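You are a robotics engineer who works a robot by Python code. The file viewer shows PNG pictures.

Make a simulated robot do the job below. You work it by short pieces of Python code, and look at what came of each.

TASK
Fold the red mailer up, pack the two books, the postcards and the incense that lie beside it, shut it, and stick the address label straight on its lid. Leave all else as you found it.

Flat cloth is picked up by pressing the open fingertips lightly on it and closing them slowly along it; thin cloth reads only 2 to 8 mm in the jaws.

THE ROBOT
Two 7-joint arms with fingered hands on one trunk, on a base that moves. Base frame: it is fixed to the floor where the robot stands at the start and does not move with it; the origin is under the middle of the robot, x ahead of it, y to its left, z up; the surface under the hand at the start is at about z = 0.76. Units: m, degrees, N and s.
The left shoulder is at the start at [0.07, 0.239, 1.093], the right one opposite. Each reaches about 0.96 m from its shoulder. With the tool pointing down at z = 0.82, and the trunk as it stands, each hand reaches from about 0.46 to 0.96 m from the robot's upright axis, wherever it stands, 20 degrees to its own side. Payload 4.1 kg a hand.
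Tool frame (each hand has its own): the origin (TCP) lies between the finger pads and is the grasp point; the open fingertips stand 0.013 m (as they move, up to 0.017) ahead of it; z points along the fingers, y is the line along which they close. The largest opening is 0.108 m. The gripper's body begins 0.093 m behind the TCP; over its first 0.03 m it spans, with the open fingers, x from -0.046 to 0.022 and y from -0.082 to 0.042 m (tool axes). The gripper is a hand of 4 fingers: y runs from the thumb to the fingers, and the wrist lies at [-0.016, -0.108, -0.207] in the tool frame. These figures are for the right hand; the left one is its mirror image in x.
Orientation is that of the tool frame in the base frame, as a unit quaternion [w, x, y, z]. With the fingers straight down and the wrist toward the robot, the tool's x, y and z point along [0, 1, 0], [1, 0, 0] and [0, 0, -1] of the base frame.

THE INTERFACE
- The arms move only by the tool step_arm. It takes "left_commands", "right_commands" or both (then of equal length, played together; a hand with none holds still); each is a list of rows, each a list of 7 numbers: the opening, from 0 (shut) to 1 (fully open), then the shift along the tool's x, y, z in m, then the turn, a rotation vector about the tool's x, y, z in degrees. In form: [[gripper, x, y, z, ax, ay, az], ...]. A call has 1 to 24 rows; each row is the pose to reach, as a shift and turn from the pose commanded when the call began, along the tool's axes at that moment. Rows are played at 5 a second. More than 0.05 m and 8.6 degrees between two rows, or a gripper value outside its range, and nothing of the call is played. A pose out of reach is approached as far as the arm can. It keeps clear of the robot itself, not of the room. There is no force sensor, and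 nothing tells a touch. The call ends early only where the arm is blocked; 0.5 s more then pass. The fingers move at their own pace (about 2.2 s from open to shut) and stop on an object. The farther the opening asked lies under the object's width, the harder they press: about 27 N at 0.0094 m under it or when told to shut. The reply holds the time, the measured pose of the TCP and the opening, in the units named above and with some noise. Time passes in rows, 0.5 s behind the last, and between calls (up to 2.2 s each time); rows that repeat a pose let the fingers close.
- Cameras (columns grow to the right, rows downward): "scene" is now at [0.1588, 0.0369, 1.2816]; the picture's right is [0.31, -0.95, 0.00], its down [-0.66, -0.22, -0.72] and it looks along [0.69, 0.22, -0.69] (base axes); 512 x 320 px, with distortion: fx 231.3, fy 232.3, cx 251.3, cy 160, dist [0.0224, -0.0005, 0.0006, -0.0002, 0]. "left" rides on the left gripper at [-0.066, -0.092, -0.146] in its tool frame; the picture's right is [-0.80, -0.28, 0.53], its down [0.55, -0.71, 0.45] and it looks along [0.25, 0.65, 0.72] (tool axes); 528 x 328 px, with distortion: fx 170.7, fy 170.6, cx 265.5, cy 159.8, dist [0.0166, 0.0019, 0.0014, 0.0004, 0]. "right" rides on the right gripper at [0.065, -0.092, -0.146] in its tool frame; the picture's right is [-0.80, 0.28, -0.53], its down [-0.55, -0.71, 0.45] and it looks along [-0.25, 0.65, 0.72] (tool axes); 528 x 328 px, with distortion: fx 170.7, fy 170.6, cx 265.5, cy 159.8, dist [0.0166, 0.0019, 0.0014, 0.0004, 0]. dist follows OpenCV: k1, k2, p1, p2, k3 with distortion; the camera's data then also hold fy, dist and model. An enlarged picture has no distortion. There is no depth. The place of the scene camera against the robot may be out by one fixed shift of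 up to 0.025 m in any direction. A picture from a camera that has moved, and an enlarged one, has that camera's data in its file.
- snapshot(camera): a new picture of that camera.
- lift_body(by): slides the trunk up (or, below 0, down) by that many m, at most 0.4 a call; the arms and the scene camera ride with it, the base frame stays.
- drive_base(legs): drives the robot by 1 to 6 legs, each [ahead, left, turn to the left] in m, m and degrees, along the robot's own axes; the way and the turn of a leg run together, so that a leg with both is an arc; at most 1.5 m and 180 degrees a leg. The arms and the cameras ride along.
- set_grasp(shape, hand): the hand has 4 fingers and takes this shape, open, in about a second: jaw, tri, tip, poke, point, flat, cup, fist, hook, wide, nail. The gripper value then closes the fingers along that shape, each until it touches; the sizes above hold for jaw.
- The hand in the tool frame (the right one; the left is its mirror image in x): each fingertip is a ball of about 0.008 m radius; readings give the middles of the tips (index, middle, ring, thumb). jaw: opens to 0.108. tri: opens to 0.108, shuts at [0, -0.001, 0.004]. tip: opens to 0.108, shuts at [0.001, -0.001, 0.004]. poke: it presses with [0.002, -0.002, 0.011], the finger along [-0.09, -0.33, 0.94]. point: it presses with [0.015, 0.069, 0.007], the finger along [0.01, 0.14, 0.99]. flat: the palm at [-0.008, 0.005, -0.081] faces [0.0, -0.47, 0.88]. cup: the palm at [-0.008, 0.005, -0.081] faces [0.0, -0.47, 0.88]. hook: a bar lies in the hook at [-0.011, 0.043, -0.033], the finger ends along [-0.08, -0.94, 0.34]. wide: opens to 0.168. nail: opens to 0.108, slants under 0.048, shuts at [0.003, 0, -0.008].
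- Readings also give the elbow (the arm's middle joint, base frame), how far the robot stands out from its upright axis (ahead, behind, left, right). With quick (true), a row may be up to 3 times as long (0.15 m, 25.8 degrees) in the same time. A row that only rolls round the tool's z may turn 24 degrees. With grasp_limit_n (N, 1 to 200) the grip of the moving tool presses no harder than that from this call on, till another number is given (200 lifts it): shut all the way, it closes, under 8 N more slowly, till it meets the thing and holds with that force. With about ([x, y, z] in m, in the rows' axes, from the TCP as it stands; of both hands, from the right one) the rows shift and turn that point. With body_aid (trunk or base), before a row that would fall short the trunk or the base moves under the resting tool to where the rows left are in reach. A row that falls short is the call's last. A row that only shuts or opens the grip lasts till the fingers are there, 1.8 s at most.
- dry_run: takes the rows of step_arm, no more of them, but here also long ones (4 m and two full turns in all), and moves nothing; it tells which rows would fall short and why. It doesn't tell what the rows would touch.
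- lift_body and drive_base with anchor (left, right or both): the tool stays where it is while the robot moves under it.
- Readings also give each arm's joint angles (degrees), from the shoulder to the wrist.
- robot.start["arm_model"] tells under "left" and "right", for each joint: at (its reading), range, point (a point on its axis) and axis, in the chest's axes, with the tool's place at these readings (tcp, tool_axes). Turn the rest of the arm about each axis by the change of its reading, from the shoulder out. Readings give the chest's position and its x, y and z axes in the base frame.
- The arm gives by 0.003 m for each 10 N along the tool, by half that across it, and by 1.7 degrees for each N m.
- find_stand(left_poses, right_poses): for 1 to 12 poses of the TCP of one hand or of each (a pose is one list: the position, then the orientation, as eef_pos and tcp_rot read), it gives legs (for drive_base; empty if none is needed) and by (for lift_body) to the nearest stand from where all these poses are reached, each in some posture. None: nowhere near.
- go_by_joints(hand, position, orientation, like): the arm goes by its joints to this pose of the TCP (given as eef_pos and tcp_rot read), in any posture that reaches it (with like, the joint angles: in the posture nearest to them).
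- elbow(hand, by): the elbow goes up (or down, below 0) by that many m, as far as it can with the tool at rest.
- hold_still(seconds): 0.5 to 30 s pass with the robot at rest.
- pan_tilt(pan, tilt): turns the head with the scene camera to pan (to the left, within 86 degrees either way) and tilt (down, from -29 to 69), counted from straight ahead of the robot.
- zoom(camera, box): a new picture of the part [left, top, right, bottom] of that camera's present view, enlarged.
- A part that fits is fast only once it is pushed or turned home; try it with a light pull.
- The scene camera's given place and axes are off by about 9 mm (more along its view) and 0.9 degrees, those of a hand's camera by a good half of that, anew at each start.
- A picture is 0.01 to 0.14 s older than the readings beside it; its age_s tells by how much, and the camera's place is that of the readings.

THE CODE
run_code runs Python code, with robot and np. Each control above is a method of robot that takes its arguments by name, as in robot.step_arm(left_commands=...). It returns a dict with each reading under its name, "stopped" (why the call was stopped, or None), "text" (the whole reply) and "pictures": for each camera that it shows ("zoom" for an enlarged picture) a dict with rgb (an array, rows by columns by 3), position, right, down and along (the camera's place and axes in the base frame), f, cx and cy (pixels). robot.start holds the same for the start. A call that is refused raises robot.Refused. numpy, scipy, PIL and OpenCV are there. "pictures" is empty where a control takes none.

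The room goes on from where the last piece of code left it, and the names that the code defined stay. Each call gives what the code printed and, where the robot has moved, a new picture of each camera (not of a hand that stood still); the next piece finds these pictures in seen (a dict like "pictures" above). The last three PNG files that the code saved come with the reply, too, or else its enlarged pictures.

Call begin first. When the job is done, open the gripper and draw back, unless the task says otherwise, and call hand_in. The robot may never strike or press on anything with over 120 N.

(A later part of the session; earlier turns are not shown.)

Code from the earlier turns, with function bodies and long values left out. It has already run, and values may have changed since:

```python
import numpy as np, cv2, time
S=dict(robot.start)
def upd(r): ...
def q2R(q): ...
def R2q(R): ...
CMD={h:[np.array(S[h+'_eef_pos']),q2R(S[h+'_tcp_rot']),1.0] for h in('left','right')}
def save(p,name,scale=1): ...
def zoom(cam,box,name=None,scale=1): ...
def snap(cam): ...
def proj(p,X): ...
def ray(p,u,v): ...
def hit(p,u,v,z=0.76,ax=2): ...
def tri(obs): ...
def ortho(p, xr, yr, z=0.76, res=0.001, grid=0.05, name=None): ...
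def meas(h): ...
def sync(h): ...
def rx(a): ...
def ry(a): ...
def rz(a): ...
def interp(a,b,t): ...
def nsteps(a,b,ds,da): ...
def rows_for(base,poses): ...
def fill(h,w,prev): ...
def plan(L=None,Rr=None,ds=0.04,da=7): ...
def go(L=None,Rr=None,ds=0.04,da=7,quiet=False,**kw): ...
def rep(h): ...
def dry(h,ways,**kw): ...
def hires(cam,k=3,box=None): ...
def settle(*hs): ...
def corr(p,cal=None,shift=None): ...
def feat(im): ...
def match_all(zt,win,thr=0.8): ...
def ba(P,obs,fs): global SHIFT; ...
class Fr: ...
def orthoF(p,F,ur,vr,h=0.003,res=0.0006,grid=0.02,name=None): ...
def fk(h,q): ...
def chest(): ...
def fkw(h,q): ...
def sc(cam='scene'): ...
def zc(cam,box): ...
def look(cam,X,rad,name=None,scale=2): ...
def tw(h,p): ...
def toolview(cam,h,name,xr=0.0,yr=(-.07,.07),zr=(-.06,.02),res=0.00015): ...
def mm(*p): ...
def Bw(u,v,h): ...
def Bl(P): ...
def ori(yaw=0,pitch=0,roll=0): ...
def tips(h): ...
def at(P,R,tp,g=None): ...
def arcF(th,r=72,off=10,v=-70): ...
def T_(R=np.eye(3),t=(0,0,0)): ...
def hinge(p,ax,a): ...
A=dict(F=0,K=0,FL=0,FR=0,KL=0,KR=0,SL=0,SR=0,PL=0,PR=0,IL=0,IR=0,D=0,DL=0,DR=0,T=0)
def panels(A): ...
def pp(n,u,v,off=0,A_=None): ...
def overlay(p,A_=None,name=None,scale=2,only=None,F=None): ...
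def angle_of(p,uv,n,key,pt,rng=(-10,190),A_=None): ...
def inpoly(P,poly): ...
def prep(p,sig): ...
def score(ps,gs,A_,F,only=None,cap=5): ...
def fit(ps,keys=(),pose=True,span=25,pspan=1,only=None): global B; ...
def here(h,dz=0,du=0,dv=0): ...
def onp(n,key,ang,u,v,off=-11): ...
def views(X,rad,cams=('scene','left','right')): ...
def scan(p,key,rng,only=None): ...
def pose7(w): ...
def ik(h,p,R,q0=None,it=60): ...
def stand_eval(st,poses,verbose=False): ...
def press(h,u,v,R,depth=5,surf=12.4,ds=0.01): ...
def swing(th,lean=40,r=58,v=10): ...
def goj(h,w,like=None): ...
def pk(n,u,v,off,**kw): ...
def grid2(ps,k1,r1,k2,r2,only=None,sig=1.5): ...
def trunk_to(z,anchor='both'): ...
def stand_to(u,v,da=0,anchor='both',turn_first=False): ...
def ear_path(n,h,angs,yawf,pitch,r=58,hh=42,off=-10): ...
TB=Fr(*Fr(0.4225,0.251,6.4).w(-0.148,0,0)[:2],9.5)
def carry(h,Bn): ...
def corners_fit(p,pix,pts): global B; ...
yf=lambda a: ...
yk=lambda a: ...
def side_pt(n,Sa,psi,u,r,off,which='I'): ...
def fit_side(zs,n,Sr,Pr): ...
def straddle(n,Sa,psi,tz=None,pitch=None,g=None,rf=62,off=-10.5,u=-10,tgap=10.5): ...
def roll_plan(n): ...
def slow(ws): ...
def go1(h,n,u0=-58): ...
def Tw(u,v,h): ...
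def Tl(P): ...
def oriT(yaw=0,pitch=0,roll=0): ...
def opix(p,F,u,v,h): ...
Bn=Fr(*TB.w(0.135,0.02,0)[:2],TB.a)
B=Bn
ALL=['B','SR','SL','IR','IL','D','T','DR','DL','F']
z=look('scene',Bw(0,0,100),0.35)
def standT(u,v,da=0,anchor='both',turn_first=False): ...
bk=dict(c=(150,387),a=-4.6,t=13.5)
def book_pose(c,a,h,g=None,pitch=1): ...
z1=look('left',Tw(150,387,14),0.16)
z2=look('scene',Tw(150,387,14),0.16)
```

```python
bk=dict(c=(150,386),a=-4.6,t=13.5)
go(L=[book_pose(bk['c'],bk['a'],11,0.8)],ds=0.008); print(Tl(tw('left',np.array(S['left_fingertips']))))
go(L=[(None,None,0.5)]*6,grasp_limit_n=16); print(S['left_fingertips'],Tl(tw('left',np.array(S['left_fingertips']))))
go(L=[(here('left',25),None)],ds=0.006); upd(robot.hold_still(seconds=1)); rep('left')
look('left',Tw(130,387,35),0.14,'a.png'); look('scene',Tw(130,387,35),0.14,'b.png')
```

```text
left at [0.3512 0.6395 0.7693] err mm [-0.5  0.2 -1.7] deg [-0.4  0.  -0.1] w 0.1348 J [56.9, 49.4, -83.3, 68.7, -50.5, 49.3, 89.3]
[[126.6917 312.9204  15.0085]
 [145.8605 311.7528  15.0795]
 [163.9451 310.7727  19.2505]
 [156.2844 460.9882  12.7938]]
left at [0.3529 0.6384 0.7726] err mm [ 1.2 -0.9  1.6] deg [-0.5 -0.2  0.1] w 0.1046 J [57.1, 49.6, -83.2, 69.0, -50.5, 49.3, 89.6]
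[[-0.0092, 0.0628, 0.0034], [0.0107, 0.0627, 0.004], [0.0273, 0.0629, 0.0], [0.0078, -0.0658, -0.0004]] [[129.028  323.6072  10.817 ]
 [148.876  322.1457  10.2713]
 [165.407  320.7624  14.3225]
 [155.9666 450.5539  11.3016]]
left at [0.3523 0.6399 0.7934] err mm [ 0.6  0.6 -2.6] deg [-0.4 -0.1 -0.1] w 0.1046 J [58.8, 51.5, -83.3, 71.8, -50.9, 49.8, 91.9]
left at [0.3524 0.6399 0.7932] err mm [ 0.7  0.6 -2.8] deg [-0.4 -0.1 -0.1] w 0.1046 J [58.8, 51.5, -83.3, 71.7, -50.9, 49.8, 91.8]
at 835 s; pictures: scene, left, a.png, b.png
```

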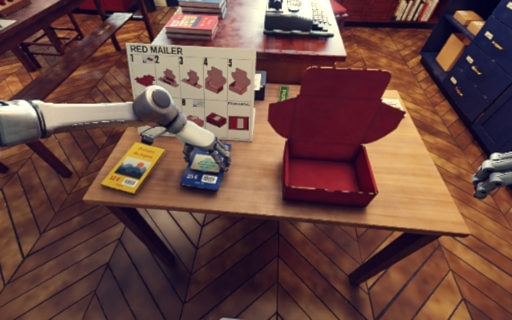

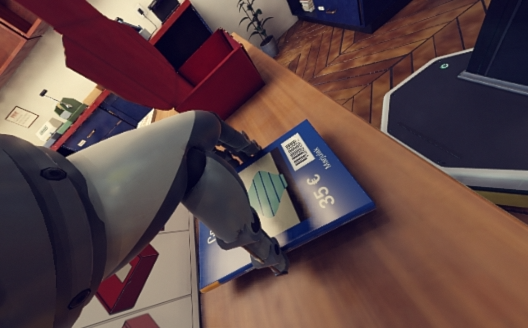

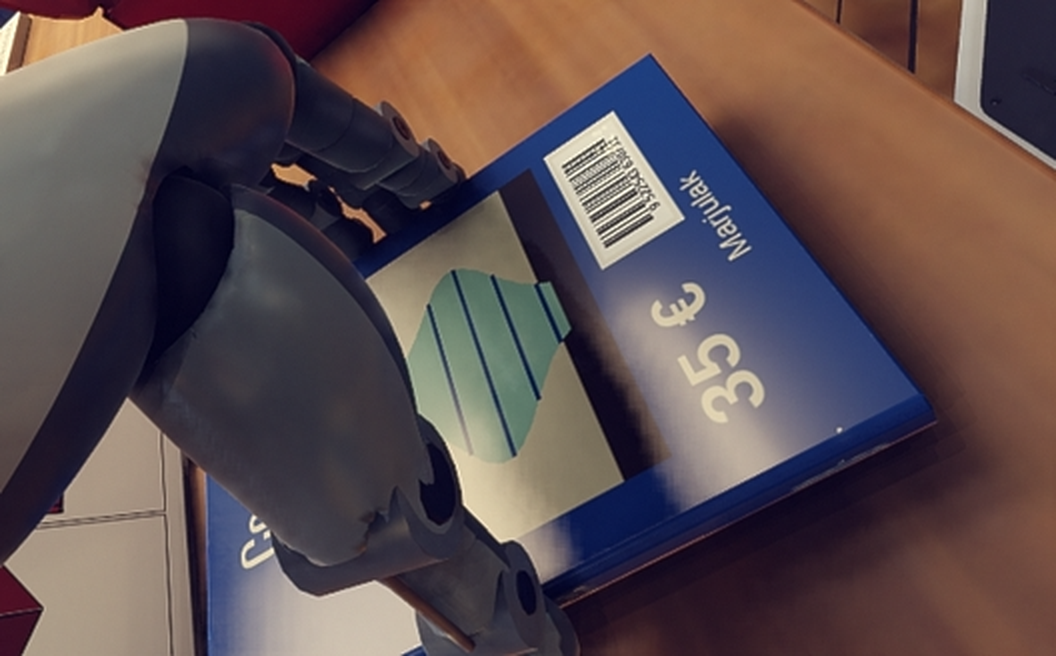

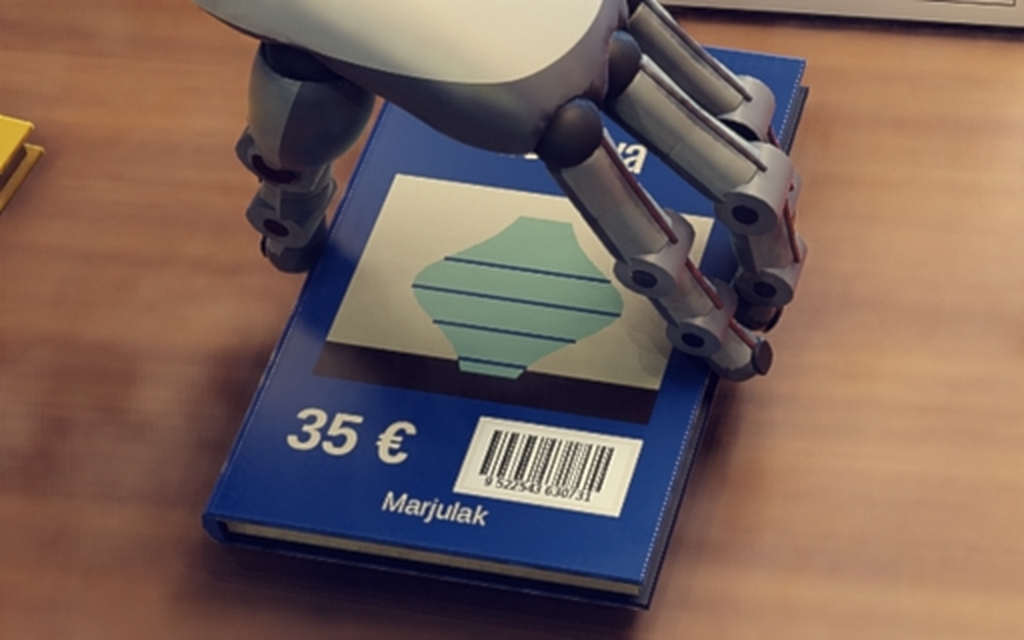

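```python
go(L=[(here('left',130,-60,-30),None)],ds=0.02)
# better model: walls have thickness, so fit the tray on its rim
z=look('scene',Bw(0,0,100),0.3); fit(z,only=ALL,pspan=0.4); fit(z,['F','K','D'],pose=False,span=5); overlay(z,name='a.png')
def place_pose(u,v,h,g=None,pitch=1):
    R=ori(0,pitch); return (Bw(u,v,h)-R@np.array([0.008,0,0]),R,g)
w=[(Tw(70,300,170),oriT(-50,1)),place_pose(-50,200,170),place_pose(-20,0,160),place_pose(2,0,130),place_pose(2,0,14)]
dry('left',w); print(stand_eval((0,0,0,0),{'left':w},True))
```

```text
left at [0.2955 0.6002 0.9246] err mm [-1.8  0.2 -1.4] deg [-0.4 -0.3 -0.1] w 0.1046 J [70.7, 63.7, -86.0, 96.3, -54.1, 46.4, 110.9]
moved [ 1.1 -1.4 -0.2] B [0.4022 0.2786] 9.06 {}
moved [0 0 0] B [0.4022 0.2786] 9.06 {'F': 86.3, 'K': 77.6, 'D': 11.7}
every row is in reach
left fingertips at the last pose, as now bent (base frame): [[0.47, 0.272, 0.773], [0.467, 0.29, 0.772], [0.464, 0.307, 0.776], [0.339, 0.268, 0.773]]
left [ 58.  60. -73. 132.  45. -54.  44.] elbow [-248.  691.  394.]
left [ 76.  38. -89. 127.  35. -90. 110.] elbow [-150.  547.  416.]
left [ 88.   9. -92.  96.  46. -84. 113.] elbow [-131.  343.  436.]
left [ 83.   8. -90.  90.  42. -83. 108.] elbow [-137.  343.  398.]
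left [ 64.   1. -87.  75.  23. -79.  99.] elbow [-188.  335.  274.]
[12, 17, 31, 31, 24]
at 837 s; pictures: scene, left, a.png
```

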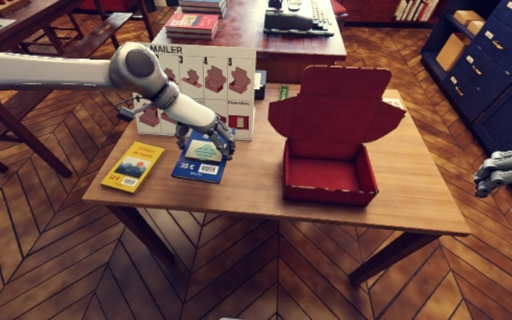

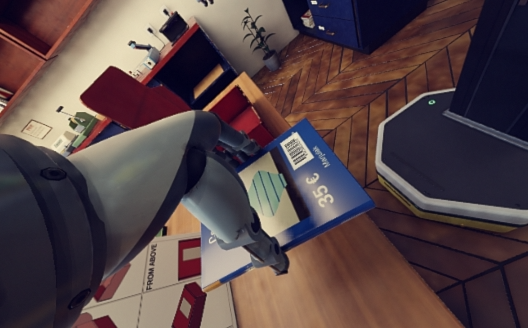

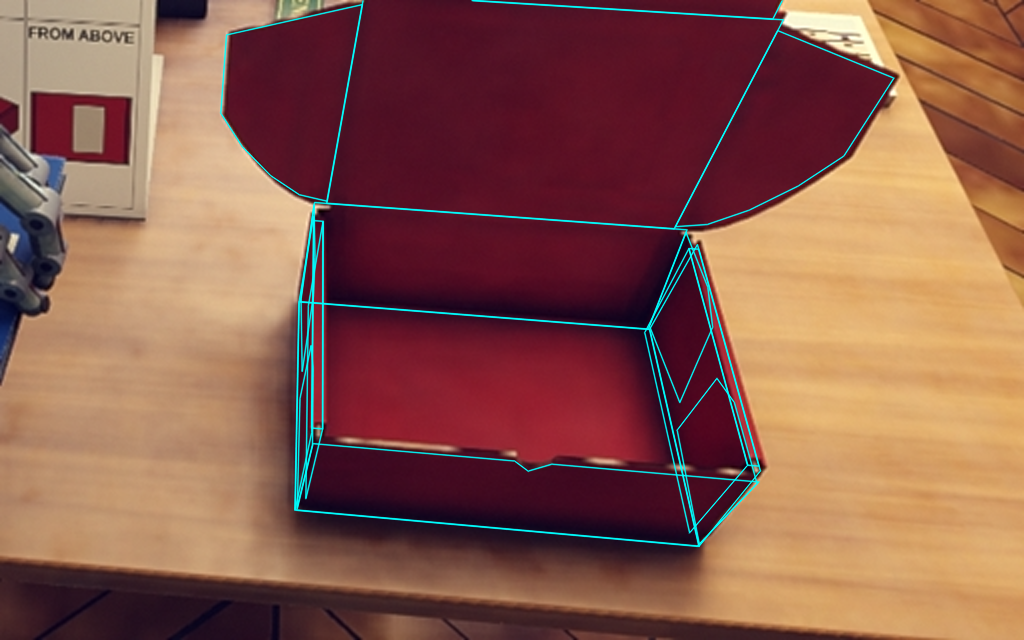

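```python
A.update(K=85,D=0,F=88)
go(L=w[:4],ds=0.025,da=5); upd(robot.hold_still(seconds=0.5)); rep('left')
z1=look('left',Bw(0,0,90),0.2); z2=look('scene',Bw(0,0,90),0.2)
save(np.vstack([orthoF(z,B,[-0.12,0.12],[-0.16,0.16],h=0.088,res=0.0004) for z in(z1,z2)]),'a.png')
save(np.vstack([orthoF(z,B,[-0.12,0.12],[-0.16,0.16],h=0.134,res=0.0004) for z in(z1,z2)]),'b.png')
```

```text
left at [0.4041 0.2708 0.8897] err mm [-1.4 -0.3 -0.3] deg [-0.4 -0.  -0.1] w 0.1041 J [106.9, 5.2, -115.5, 93.1, 58.4, -59.5, 128.1]
left at [0.4042 0.271  0.8896] err mm [-1.3 -0.1 -0.4] deg [-0.5 -0.1 -0.1] w 0.1041 J [106.9, 5.3, -115.6, 93.2, 58.3, -59.5, 128.2]
at 845 s; pictures: scene, left, a.png, b.png
```

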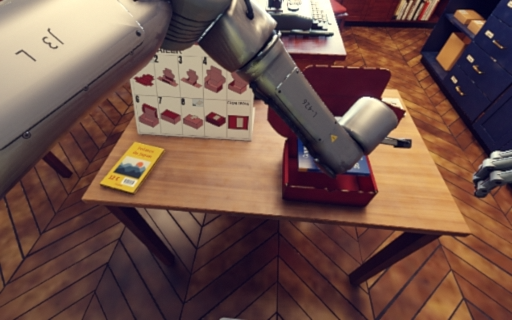

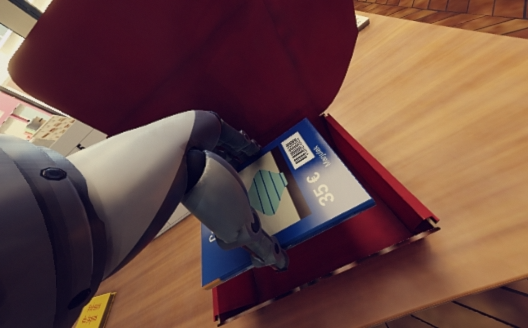

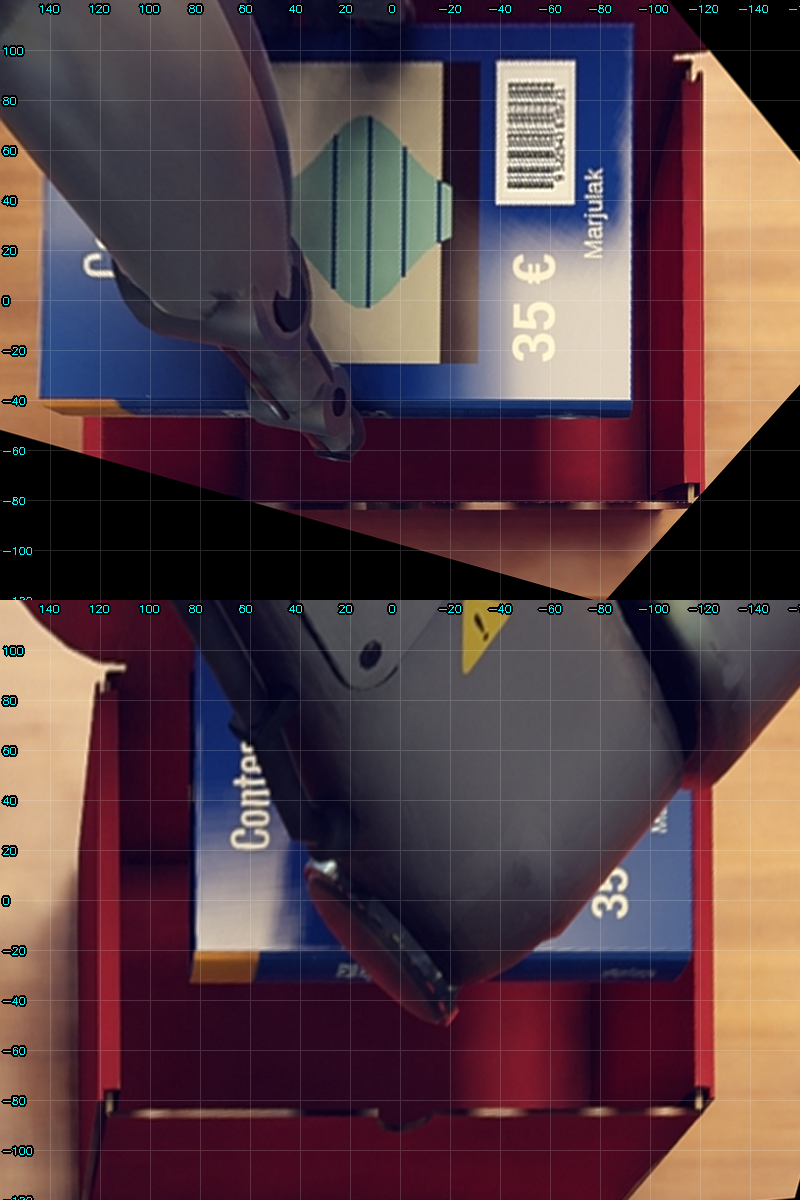

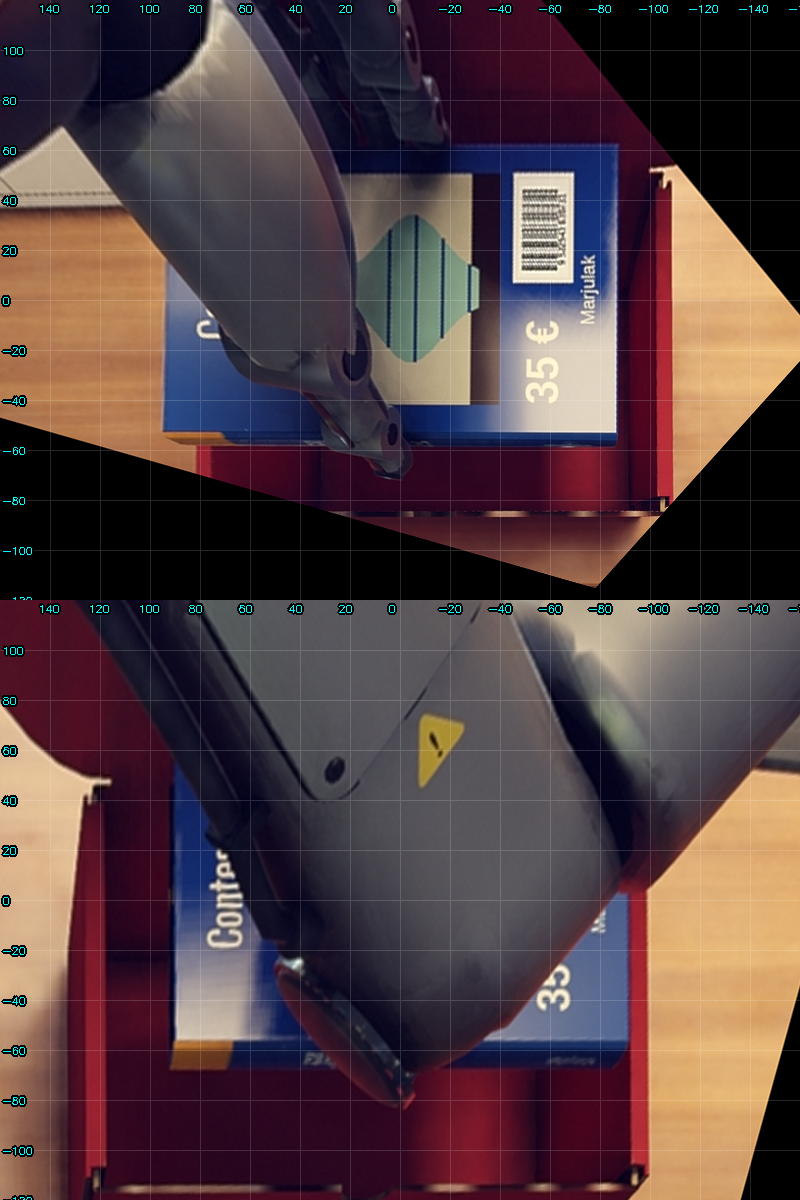

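```python
B=Fr(*Bw(4,-3,0)[:2],B.a)
go(L=[place_pose(0,0,125)],quiet=True)
go(L=[place_pose(0,0,60)],ds=0.01)
look('left',Bw(-20,0,60),0.2,'a.png')
go(L=[place_pose(0,0,16)],ds=0.006); upd(robot.hold_still(seconds=0.5)); rep('left')
look('left',Bw(-20,0,30),0.2,'b.png')
```

```text
left at [0.4075 0.2668 0.8206] err mm [-0.4 -1.6  0.6] deg [-0.4 -0.  -0.1] w 0.1042 J [98.9, 0.5, -118.9, 85.6, 53.0, -58.4, 129.3]
left at [0.4082 0.268  0.7782] err mm [ 0.3 -0.4  2.2] deg [-0.5 -0.5 -0.1] w 0.1043 J [86.6, 0.0, -113.3, 79.2, 44.2, -63.9, 123.0]
left at [0.4085 0.2679 0.7781] err mm [ 0.6 -0.5  2.1] deg [-0.5 -0.5 -0.1] w 0.1043 J [86.5, 0.0, -113.3, 79.1, 44.2, -63.9, 123.0]
at 850 s; pictures: scene, left, a.png, b.png
```

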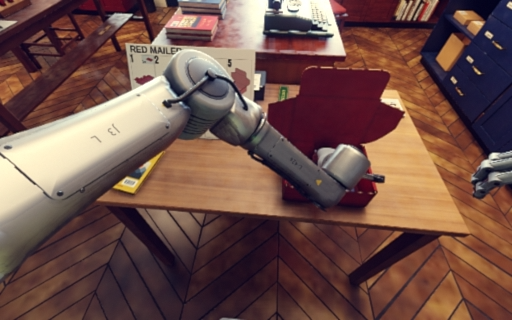

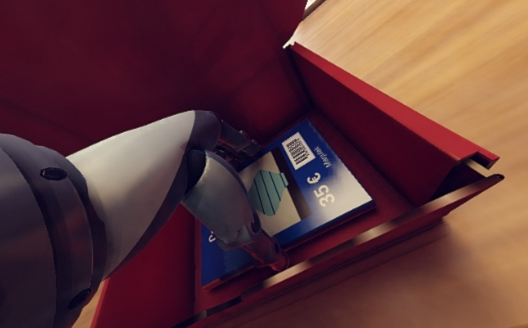

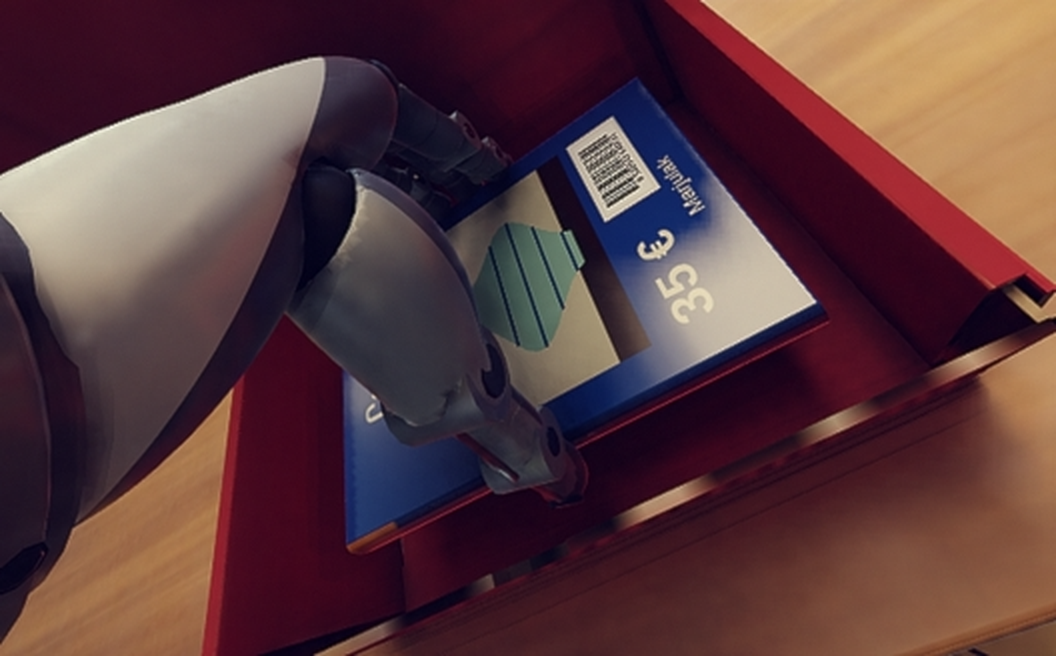

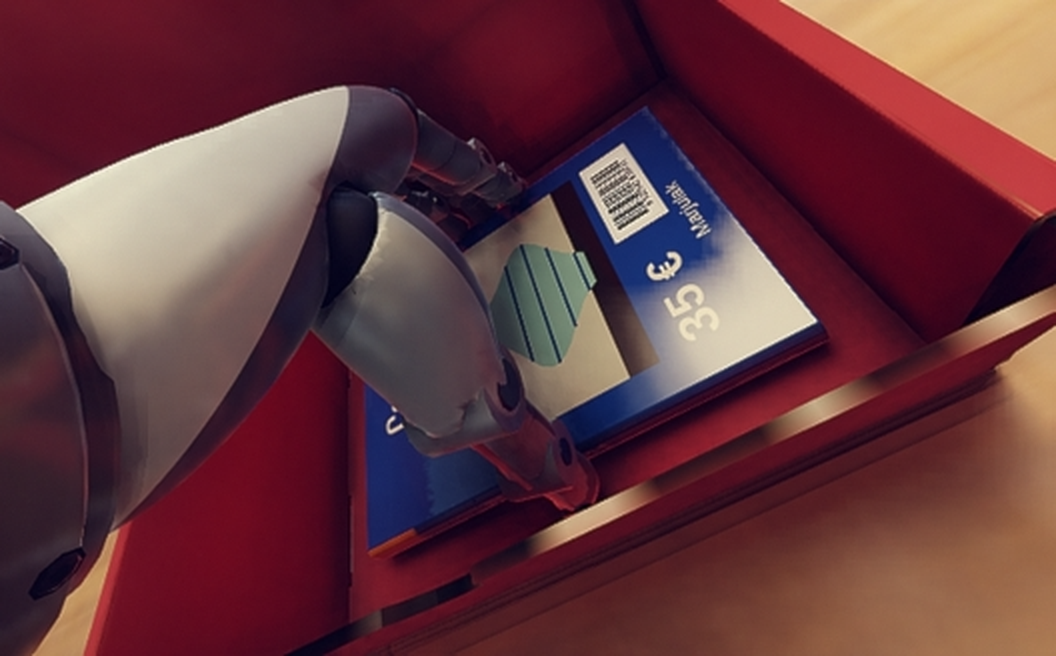

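```python
go(L=[place_pose(0,0,14)],ds=0.003)
go(L=[(None,None,0.75)]*5); print(S['left_fingertips'])
go(L=[place_pose(0,0,50)],ds=0.008,quiet=True)
go(L=[place_pose(-5,0,140)],ds=0.02,quiet=True)
look('left',Bw(0,0,30),0.2,'a.png')
go(L=[place_pose(-50,200,180),(Tw(70,320,190),oriT(-50,1))],ds=0.035)
z=look('scene',Bw(0,0,70),0.25); overlay(z,name='b.png')
```

```text
left at [0.4087 0.2678 0.7779] err mm [ 0.8 -0.6  3.9] deg [-0.3 -0.6 -0.1] w 0.1043 J [85.2, 0.3, -111.7, 78.8, 43.1, -65.1, 121.5]
left at [0.4081 0.2675 0.774 ] err mm [ 0.2 -0.9  0. ] deg [-0.4 -0.2 -0.1] w 0.1258 J [84.9, 0.2, -111.7, 78.6, 43.3, -64.9, 121.4]
[[-0.0089, 0.0693, -0.0019], [0.0088, 0.0701, -0.0016], [0.0267, 0.0727, -0.0042], [0.0084, -0.0688, -0.0029]]
left at [0.2926 0.5624 0.9484] err mm [ 1.   0.7 -1.6] deg [-0.1 -0.2 -0.2] w 0.1264 J [95.5, 64.5, -120.8, 130.4, 23.5, -26.3, 77.9]
at 859 s; pictures: scene, left, a.png, b.png
```

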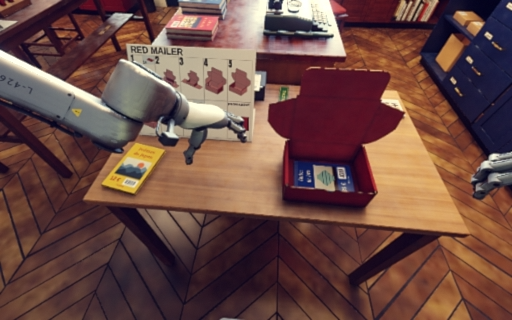

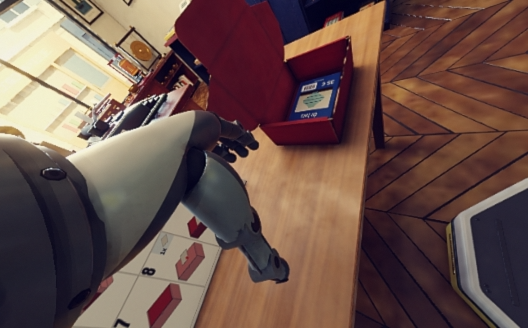

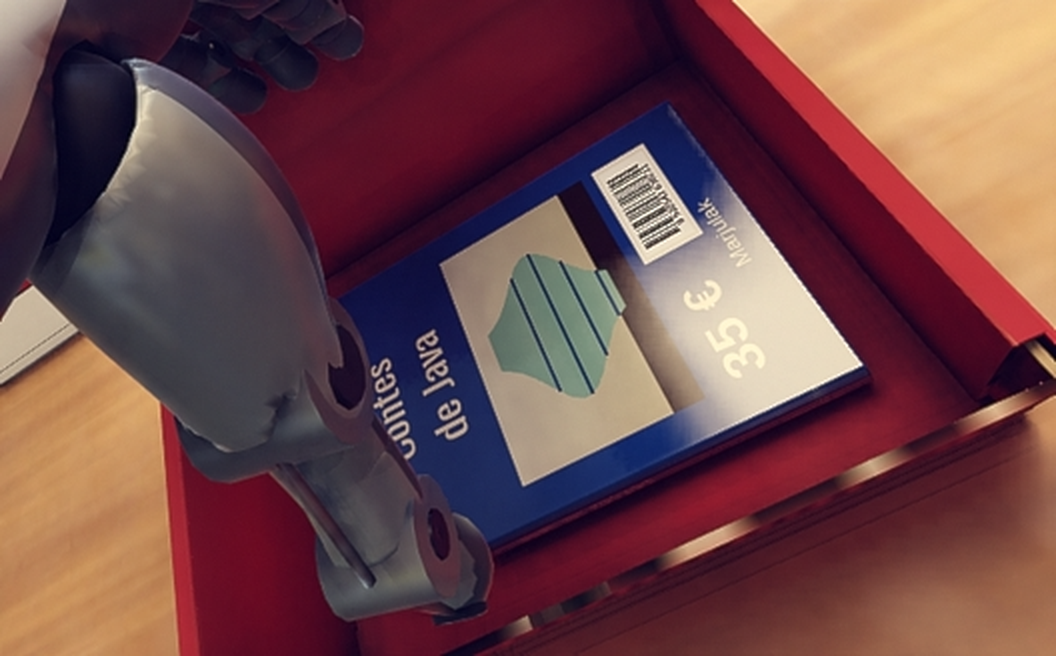

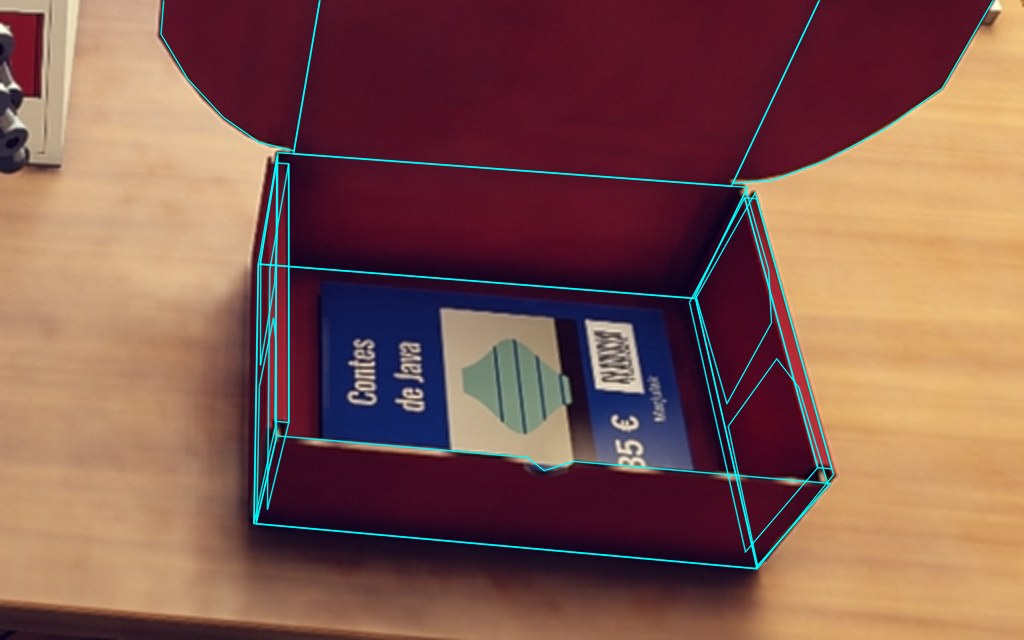

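```python
yk_=dict(c=(133.7,632.6),a=-10.5)
w=[book_pose(yk_['c'],yk_['a'],150,0.8),book_pose(yk_['c'],yk_['a'],45,0.8),book_pose(yk_['c'],yk_['a'],10,0.8)]
dry('left',w)
upd(robot.pan_tilt(pan=30,tilt=45))
go(L=[(Tw(90,480,190),oriT(-85,1),0.8)],quiet=True)
z0=look('scene',Tw(133,632,10),0.13)
go(L=w[:1]); settle('left'); go(L=w[1:2],ds=0.03)
z1=look('left',Tw(133,632,10),0.16)
save(np.hstack([orthoF(z,TB,[0.01,0.25],[0.53,0.73],h=0.0115,res=0.0004) for z in(z1,z0)]),'a.png'); print(Tl(tw('left',np.array(S['left_fingertips']))))
zt_=look('scene',Tw(35,600,6),0.03,'b.png'); print(proj(zt_,np.array([Tw(31.5,593.5,1),Tw(31.5,593.5,11)]))*2)
```

```text
every row is in reach
left fingertips at the last pose, as now bent (base frame): [[0.285, 0.811, 0.771], [0.303, 0.809, 0.77], [0.321, 0.808, 0.774], [0.305, 0.95, 0.769]]
left at [0.2939 0.8816 0.9068] err mm [-1.   1.  -3.2] deg [-0.5 -0.3 -0.1] w 0.1351 J [83.8, 72.4, -126.1, 69.4, -12.8, 66.5, 52.0]
left at [0.2966 0.8807 0.8046] err mm [ 1.7  0.1 -0.4] deg [ 0.1  0.1 -0.1] w 0.1351 J [72.2, 64.6, -123.4, 60.9, -9.5, 63.0, 46.1]
[[104.8441 561.7677  49.9189]
 [122.596  558.2287  49.9888]
 [140.5737 555.3147  53.5485]
 [150.5033 703.4554  47.7187]]
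[[530.8162 357.9014]
 [526.6283 336.0703]]
at 866 s; pictures: scene, left, a.png, b.png
```

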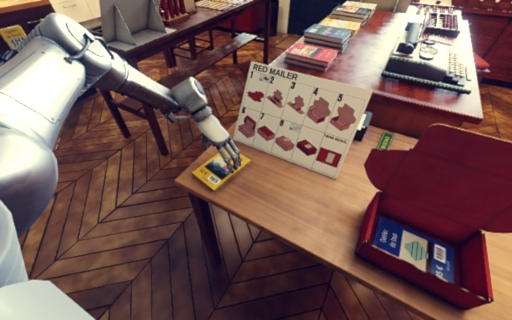

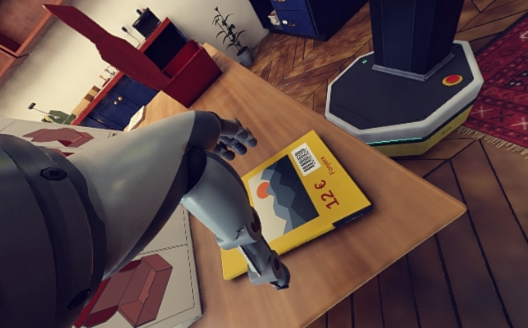

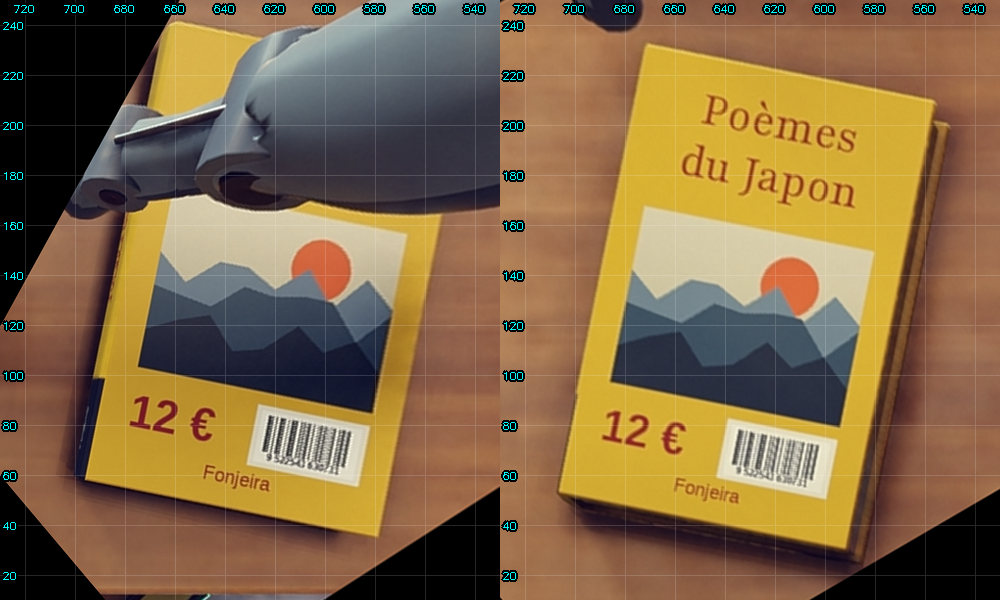

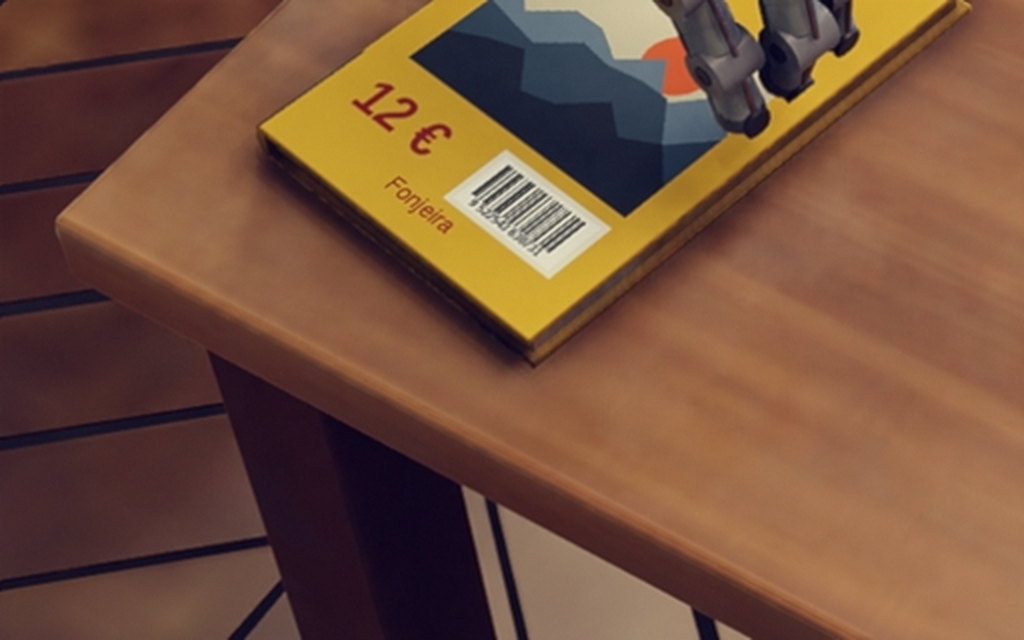

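```python
yk_=dict(c=(134,628),a=-10.8)
go(L=[book_pose(yk_['c'],yk_['a'],45,0.86)]*3,quiet=True)
go(L=[book_pose(yk_['c'],yk_['a'],14,0.86)],ds=0.008)
def mark(z,hs=('left','right'),name=None):
    im=cv2.resize(z['rgb'],None,fx=2,fy=2,interpolation=cv2.INTER_CUBIC)
    for h in hs:
        for X_ in tw(h,np.array(S[h+'_fingertips'])):
            uv=proj(z,X_)[0]; d=np.dot(X_-z['position'],z['along'])
            if np.isfinite(uv).all() and np.abs(uv).max()<3000: cv2.circle(im,(int(uv[0]*2+.5),int(uv[1]*2+.5)),int(2*z['f']*0.008/d),(0,255,0),1)
    if name: save(im,name)
    return im
mark(look('left',Tw(134,628,14),0.13),name='a.png'); mark(look('scene',Tw(134,628,14),0.13),name='b.png')
```

```text
left at [0.2964 0.877  0.7754] err mm [0.5 0.8 1.4] deg [0.2 0.2 0.2] w 0.1451 J [68.8, 61.7, -122.4, 57.6, -8.4, 62.5, 44.6]
at 868 s; pictures: scene, left, a.png, b.png
```

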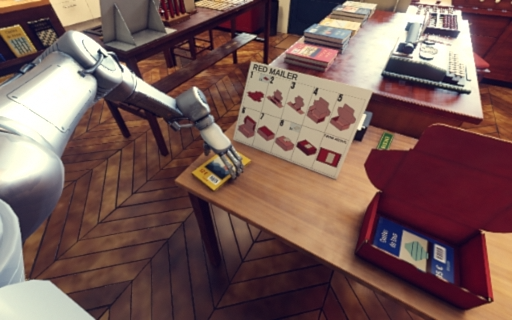

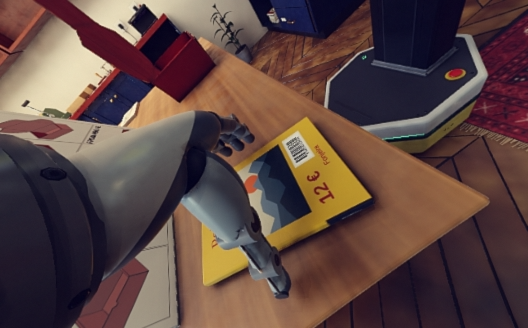

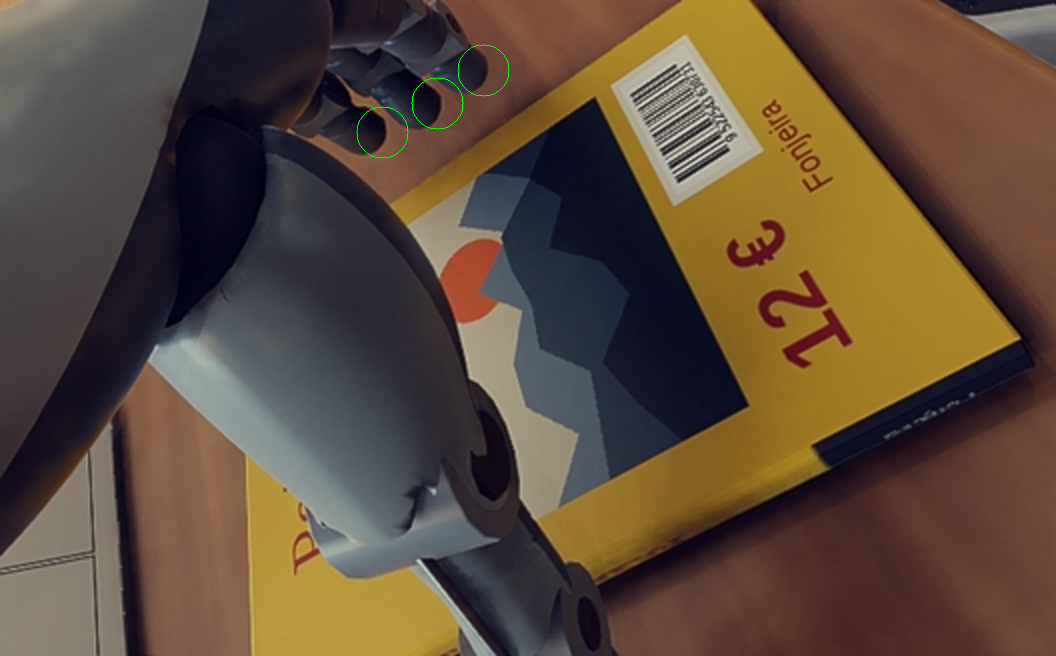

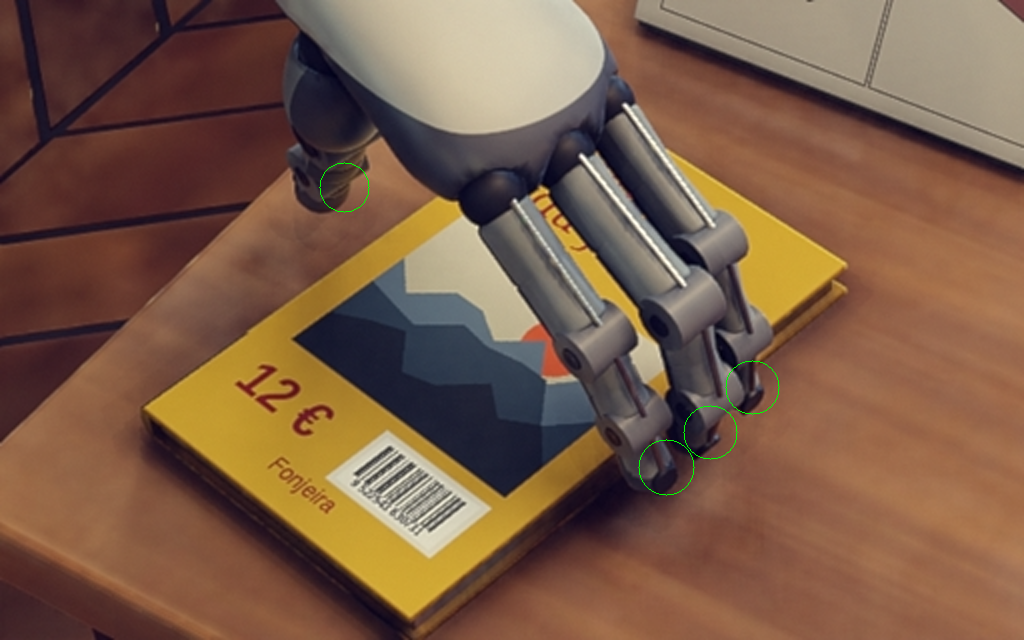

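```python
go(L=[book_pose(yk_['c'],yk_['a'],9.5,0.86)],ds=0.004,quiet=True)
go(L=[(None,None,0.5)]*6,grasp_limit_n=20); print(Tl(tw('left',np.array(S['left_fingertips']))))
def relview(name=None):
    p=zoom('left',[190,100,410,237]); return p['rgb']
i0=relview()
go(L=[(here('left',20),None)],ds=0.004); i1=relview()
upd(robot.hold_still(seconds=5)); i2=relview(); rep('left')
save(np.hstack([i0,i1,i2]),'a.png'); look('scene',Tw(134,628,24),0.13,'b.png')
```

```text
left at [0.2972 0.878  0.7727] err mm [1.3 1.8 3.2] deg [ 0.1 -0.   0.2] w 0.1127 J [68.2, 61.2, -122.3, 56.7, -8.1, 62.8, 44.3]
[[106.5261 571.01    10.5051]
 [124.6759 568.5058   9.9937]
 [142.8769 564.654   14.804 ]
 [147.7601 694.5618  12.1438]]
left at [0.2968 0.8752 0.7897] err mm [ 0.9 -1.   0.2] deg [0.3 0.1 0.2] w 0.1133 J [70.3, 63.1, -122.3, 59.5, -9.5, 62.5, 45.8]
left at [0.2968 0.8752 0.7894] err mm [ 0.9 -1.  -0.1] deg [0.3 0.1 0.2] w 0.1138 J [70.3, 63.1, -122.3, 59.4, -9.5, 62.6, 45.8]
at 877 s; pictures: scene, left, a.png, b.png
```

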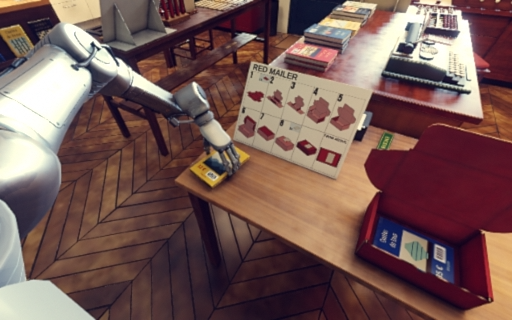

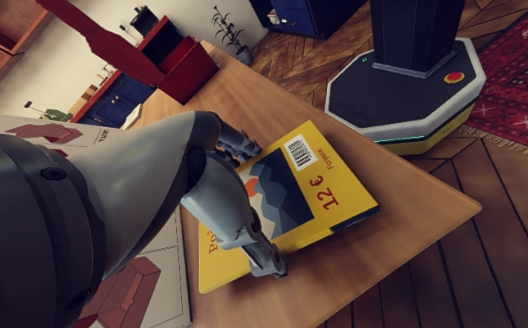

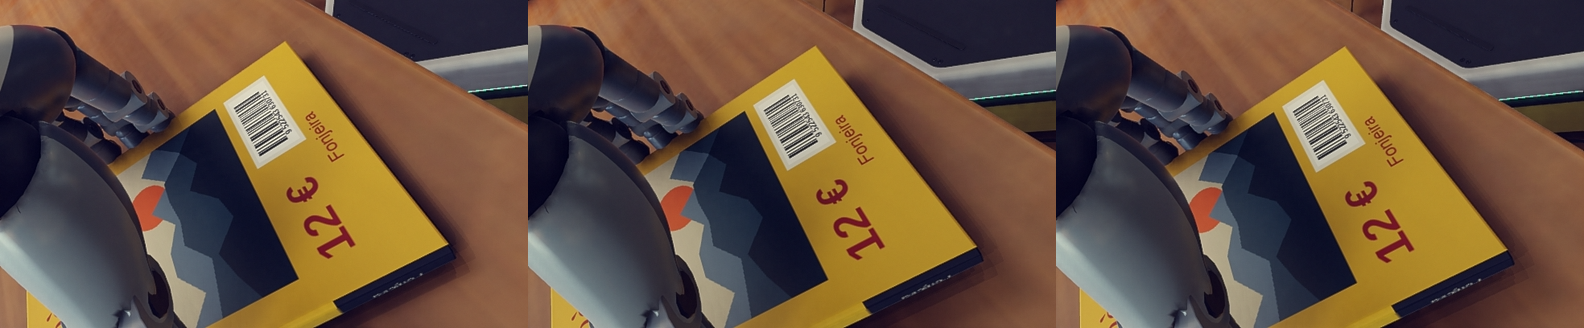

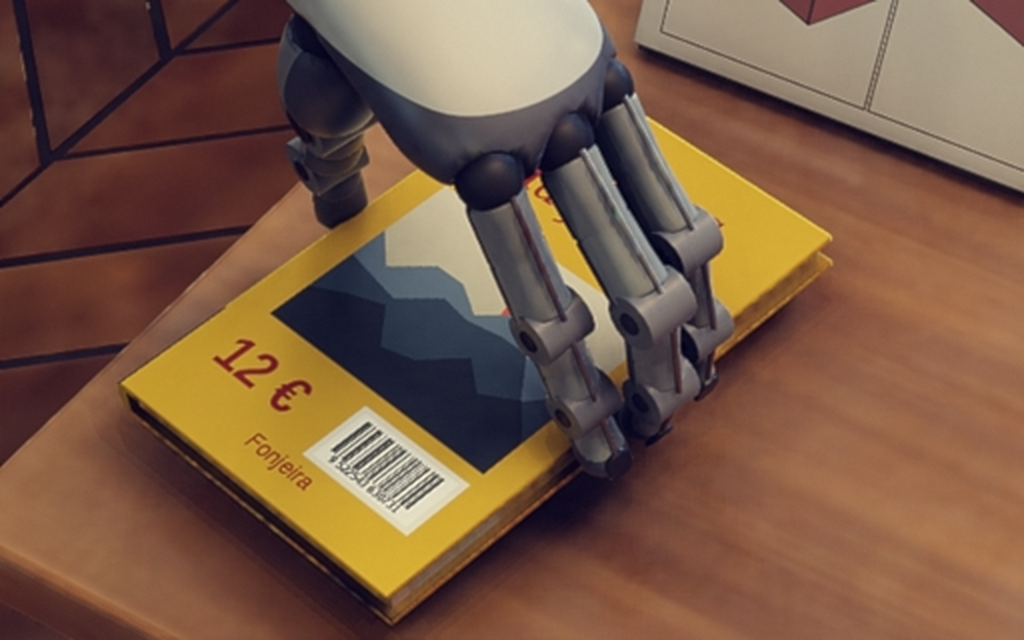

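```python
def bp(u,v,yaw,h,g=None,pitch=1):
    R=oriT(yaw,pitch); return (Tw(u,v,h)-R@np.array([0.008,0,0]),R,g)
w=[bp(135,500,-80,32),bp(130,380,-40,32),bp(125,290,0,32)]
r=dry('left',w)
if 'every row' in r['text']:
    go(L=w,ds=0.03,da=7); i3=relview()
    go(L=[bp(125,290,0,13)],ds=0.006)
    go(L=[(None,None,0.8)]*4,quiet=True)
    upd(robot.pan_tilt(pan=0,tilt=50))
    save(np.hstack([i0,i3,relview()]),'a.png')
```

```text
every row is in reach
left fingertips at the last pose, as now bent (base frame): [[0.416, 0.534, 0.788], [0.412, 0.552, 0.788], [0.41, 0.57, 0.792], [0.286, 0.53, 0.791]]
left at [0.3523 0.5338 0.7907] err mm [ 0.1  0.5 -1.3] deg [ 0.2  0.1 -0. ] w 0.1138 J [75.3, 39.6, -111.4, 113.2, 21.3, -67.7, 119.7]
left at [0.3534 0.531  0.7816] err mm [ 1.2 -2.3  8.6] deg [ 0.2 -0.5 -0. ] w 0.1067 J [73.9, 38.4, -111.8, 111.0, 19.6, -67.3, 120.4]
at 886 s; pictures: scene, left, a.png
```

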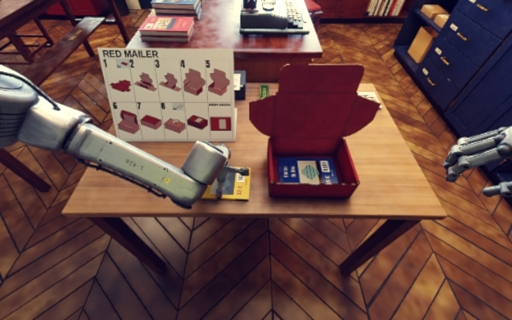

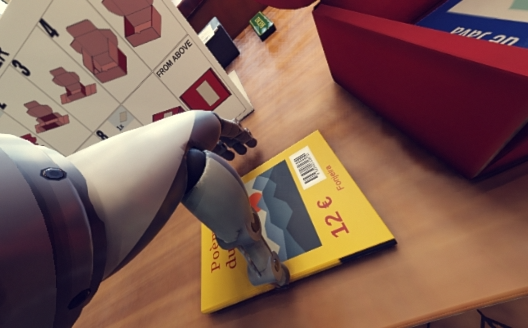

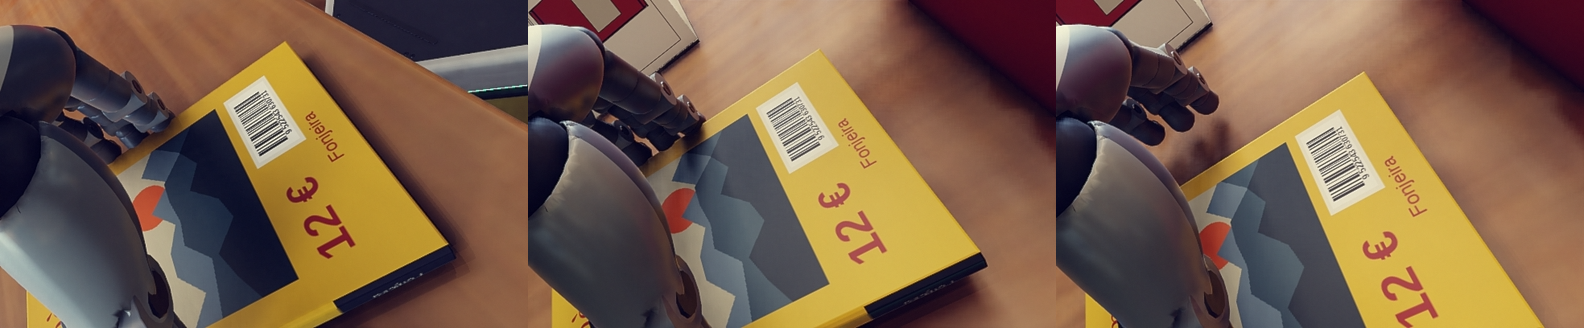

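```python
rep('left'); print(Tl(tw('left',np.array(S['left_fingertips']))))
go(L=[(here('left',40),None,0.86)],ds=0.01,quiet=True); go(L=[(Tw(60,480,190),oriT(-30,1),0.86)]); settle('left')
z0=look('scene',Tw(120,290,10),0.16); orthoF(z0,TB,[-0.02,0.22],[0.17,0.42],h=0.0125,res=0.0004,name='a.png')
```

```text
left at [0.3527 0.5324 0.7746] err mm [ 0.5 -0.9  1.6] deg [ 0.2  0.9 -0. ] w 0.1328 J [73.8, 38.3, -111.9, 110.4, 20.8, -66.2, 119.7]
[[200.3727 272.9302  18.2027]
 [200.3721 290.1261  18.9957]
 [199.8625 308.907   22.5956]
 [ 52.3694 290.6379  19.6118]]
left at [0.2568 0.7176 0.9481] err mm [ 1.4 -0.2 -1.9] deg [ 0.1 -0.1  0.1] w 0.1447 J [92.4, 86.0, -124.7, 134.7, 21.3, -28.4, 79.4]
at 890 s; pictures: scene, left, a.png
```

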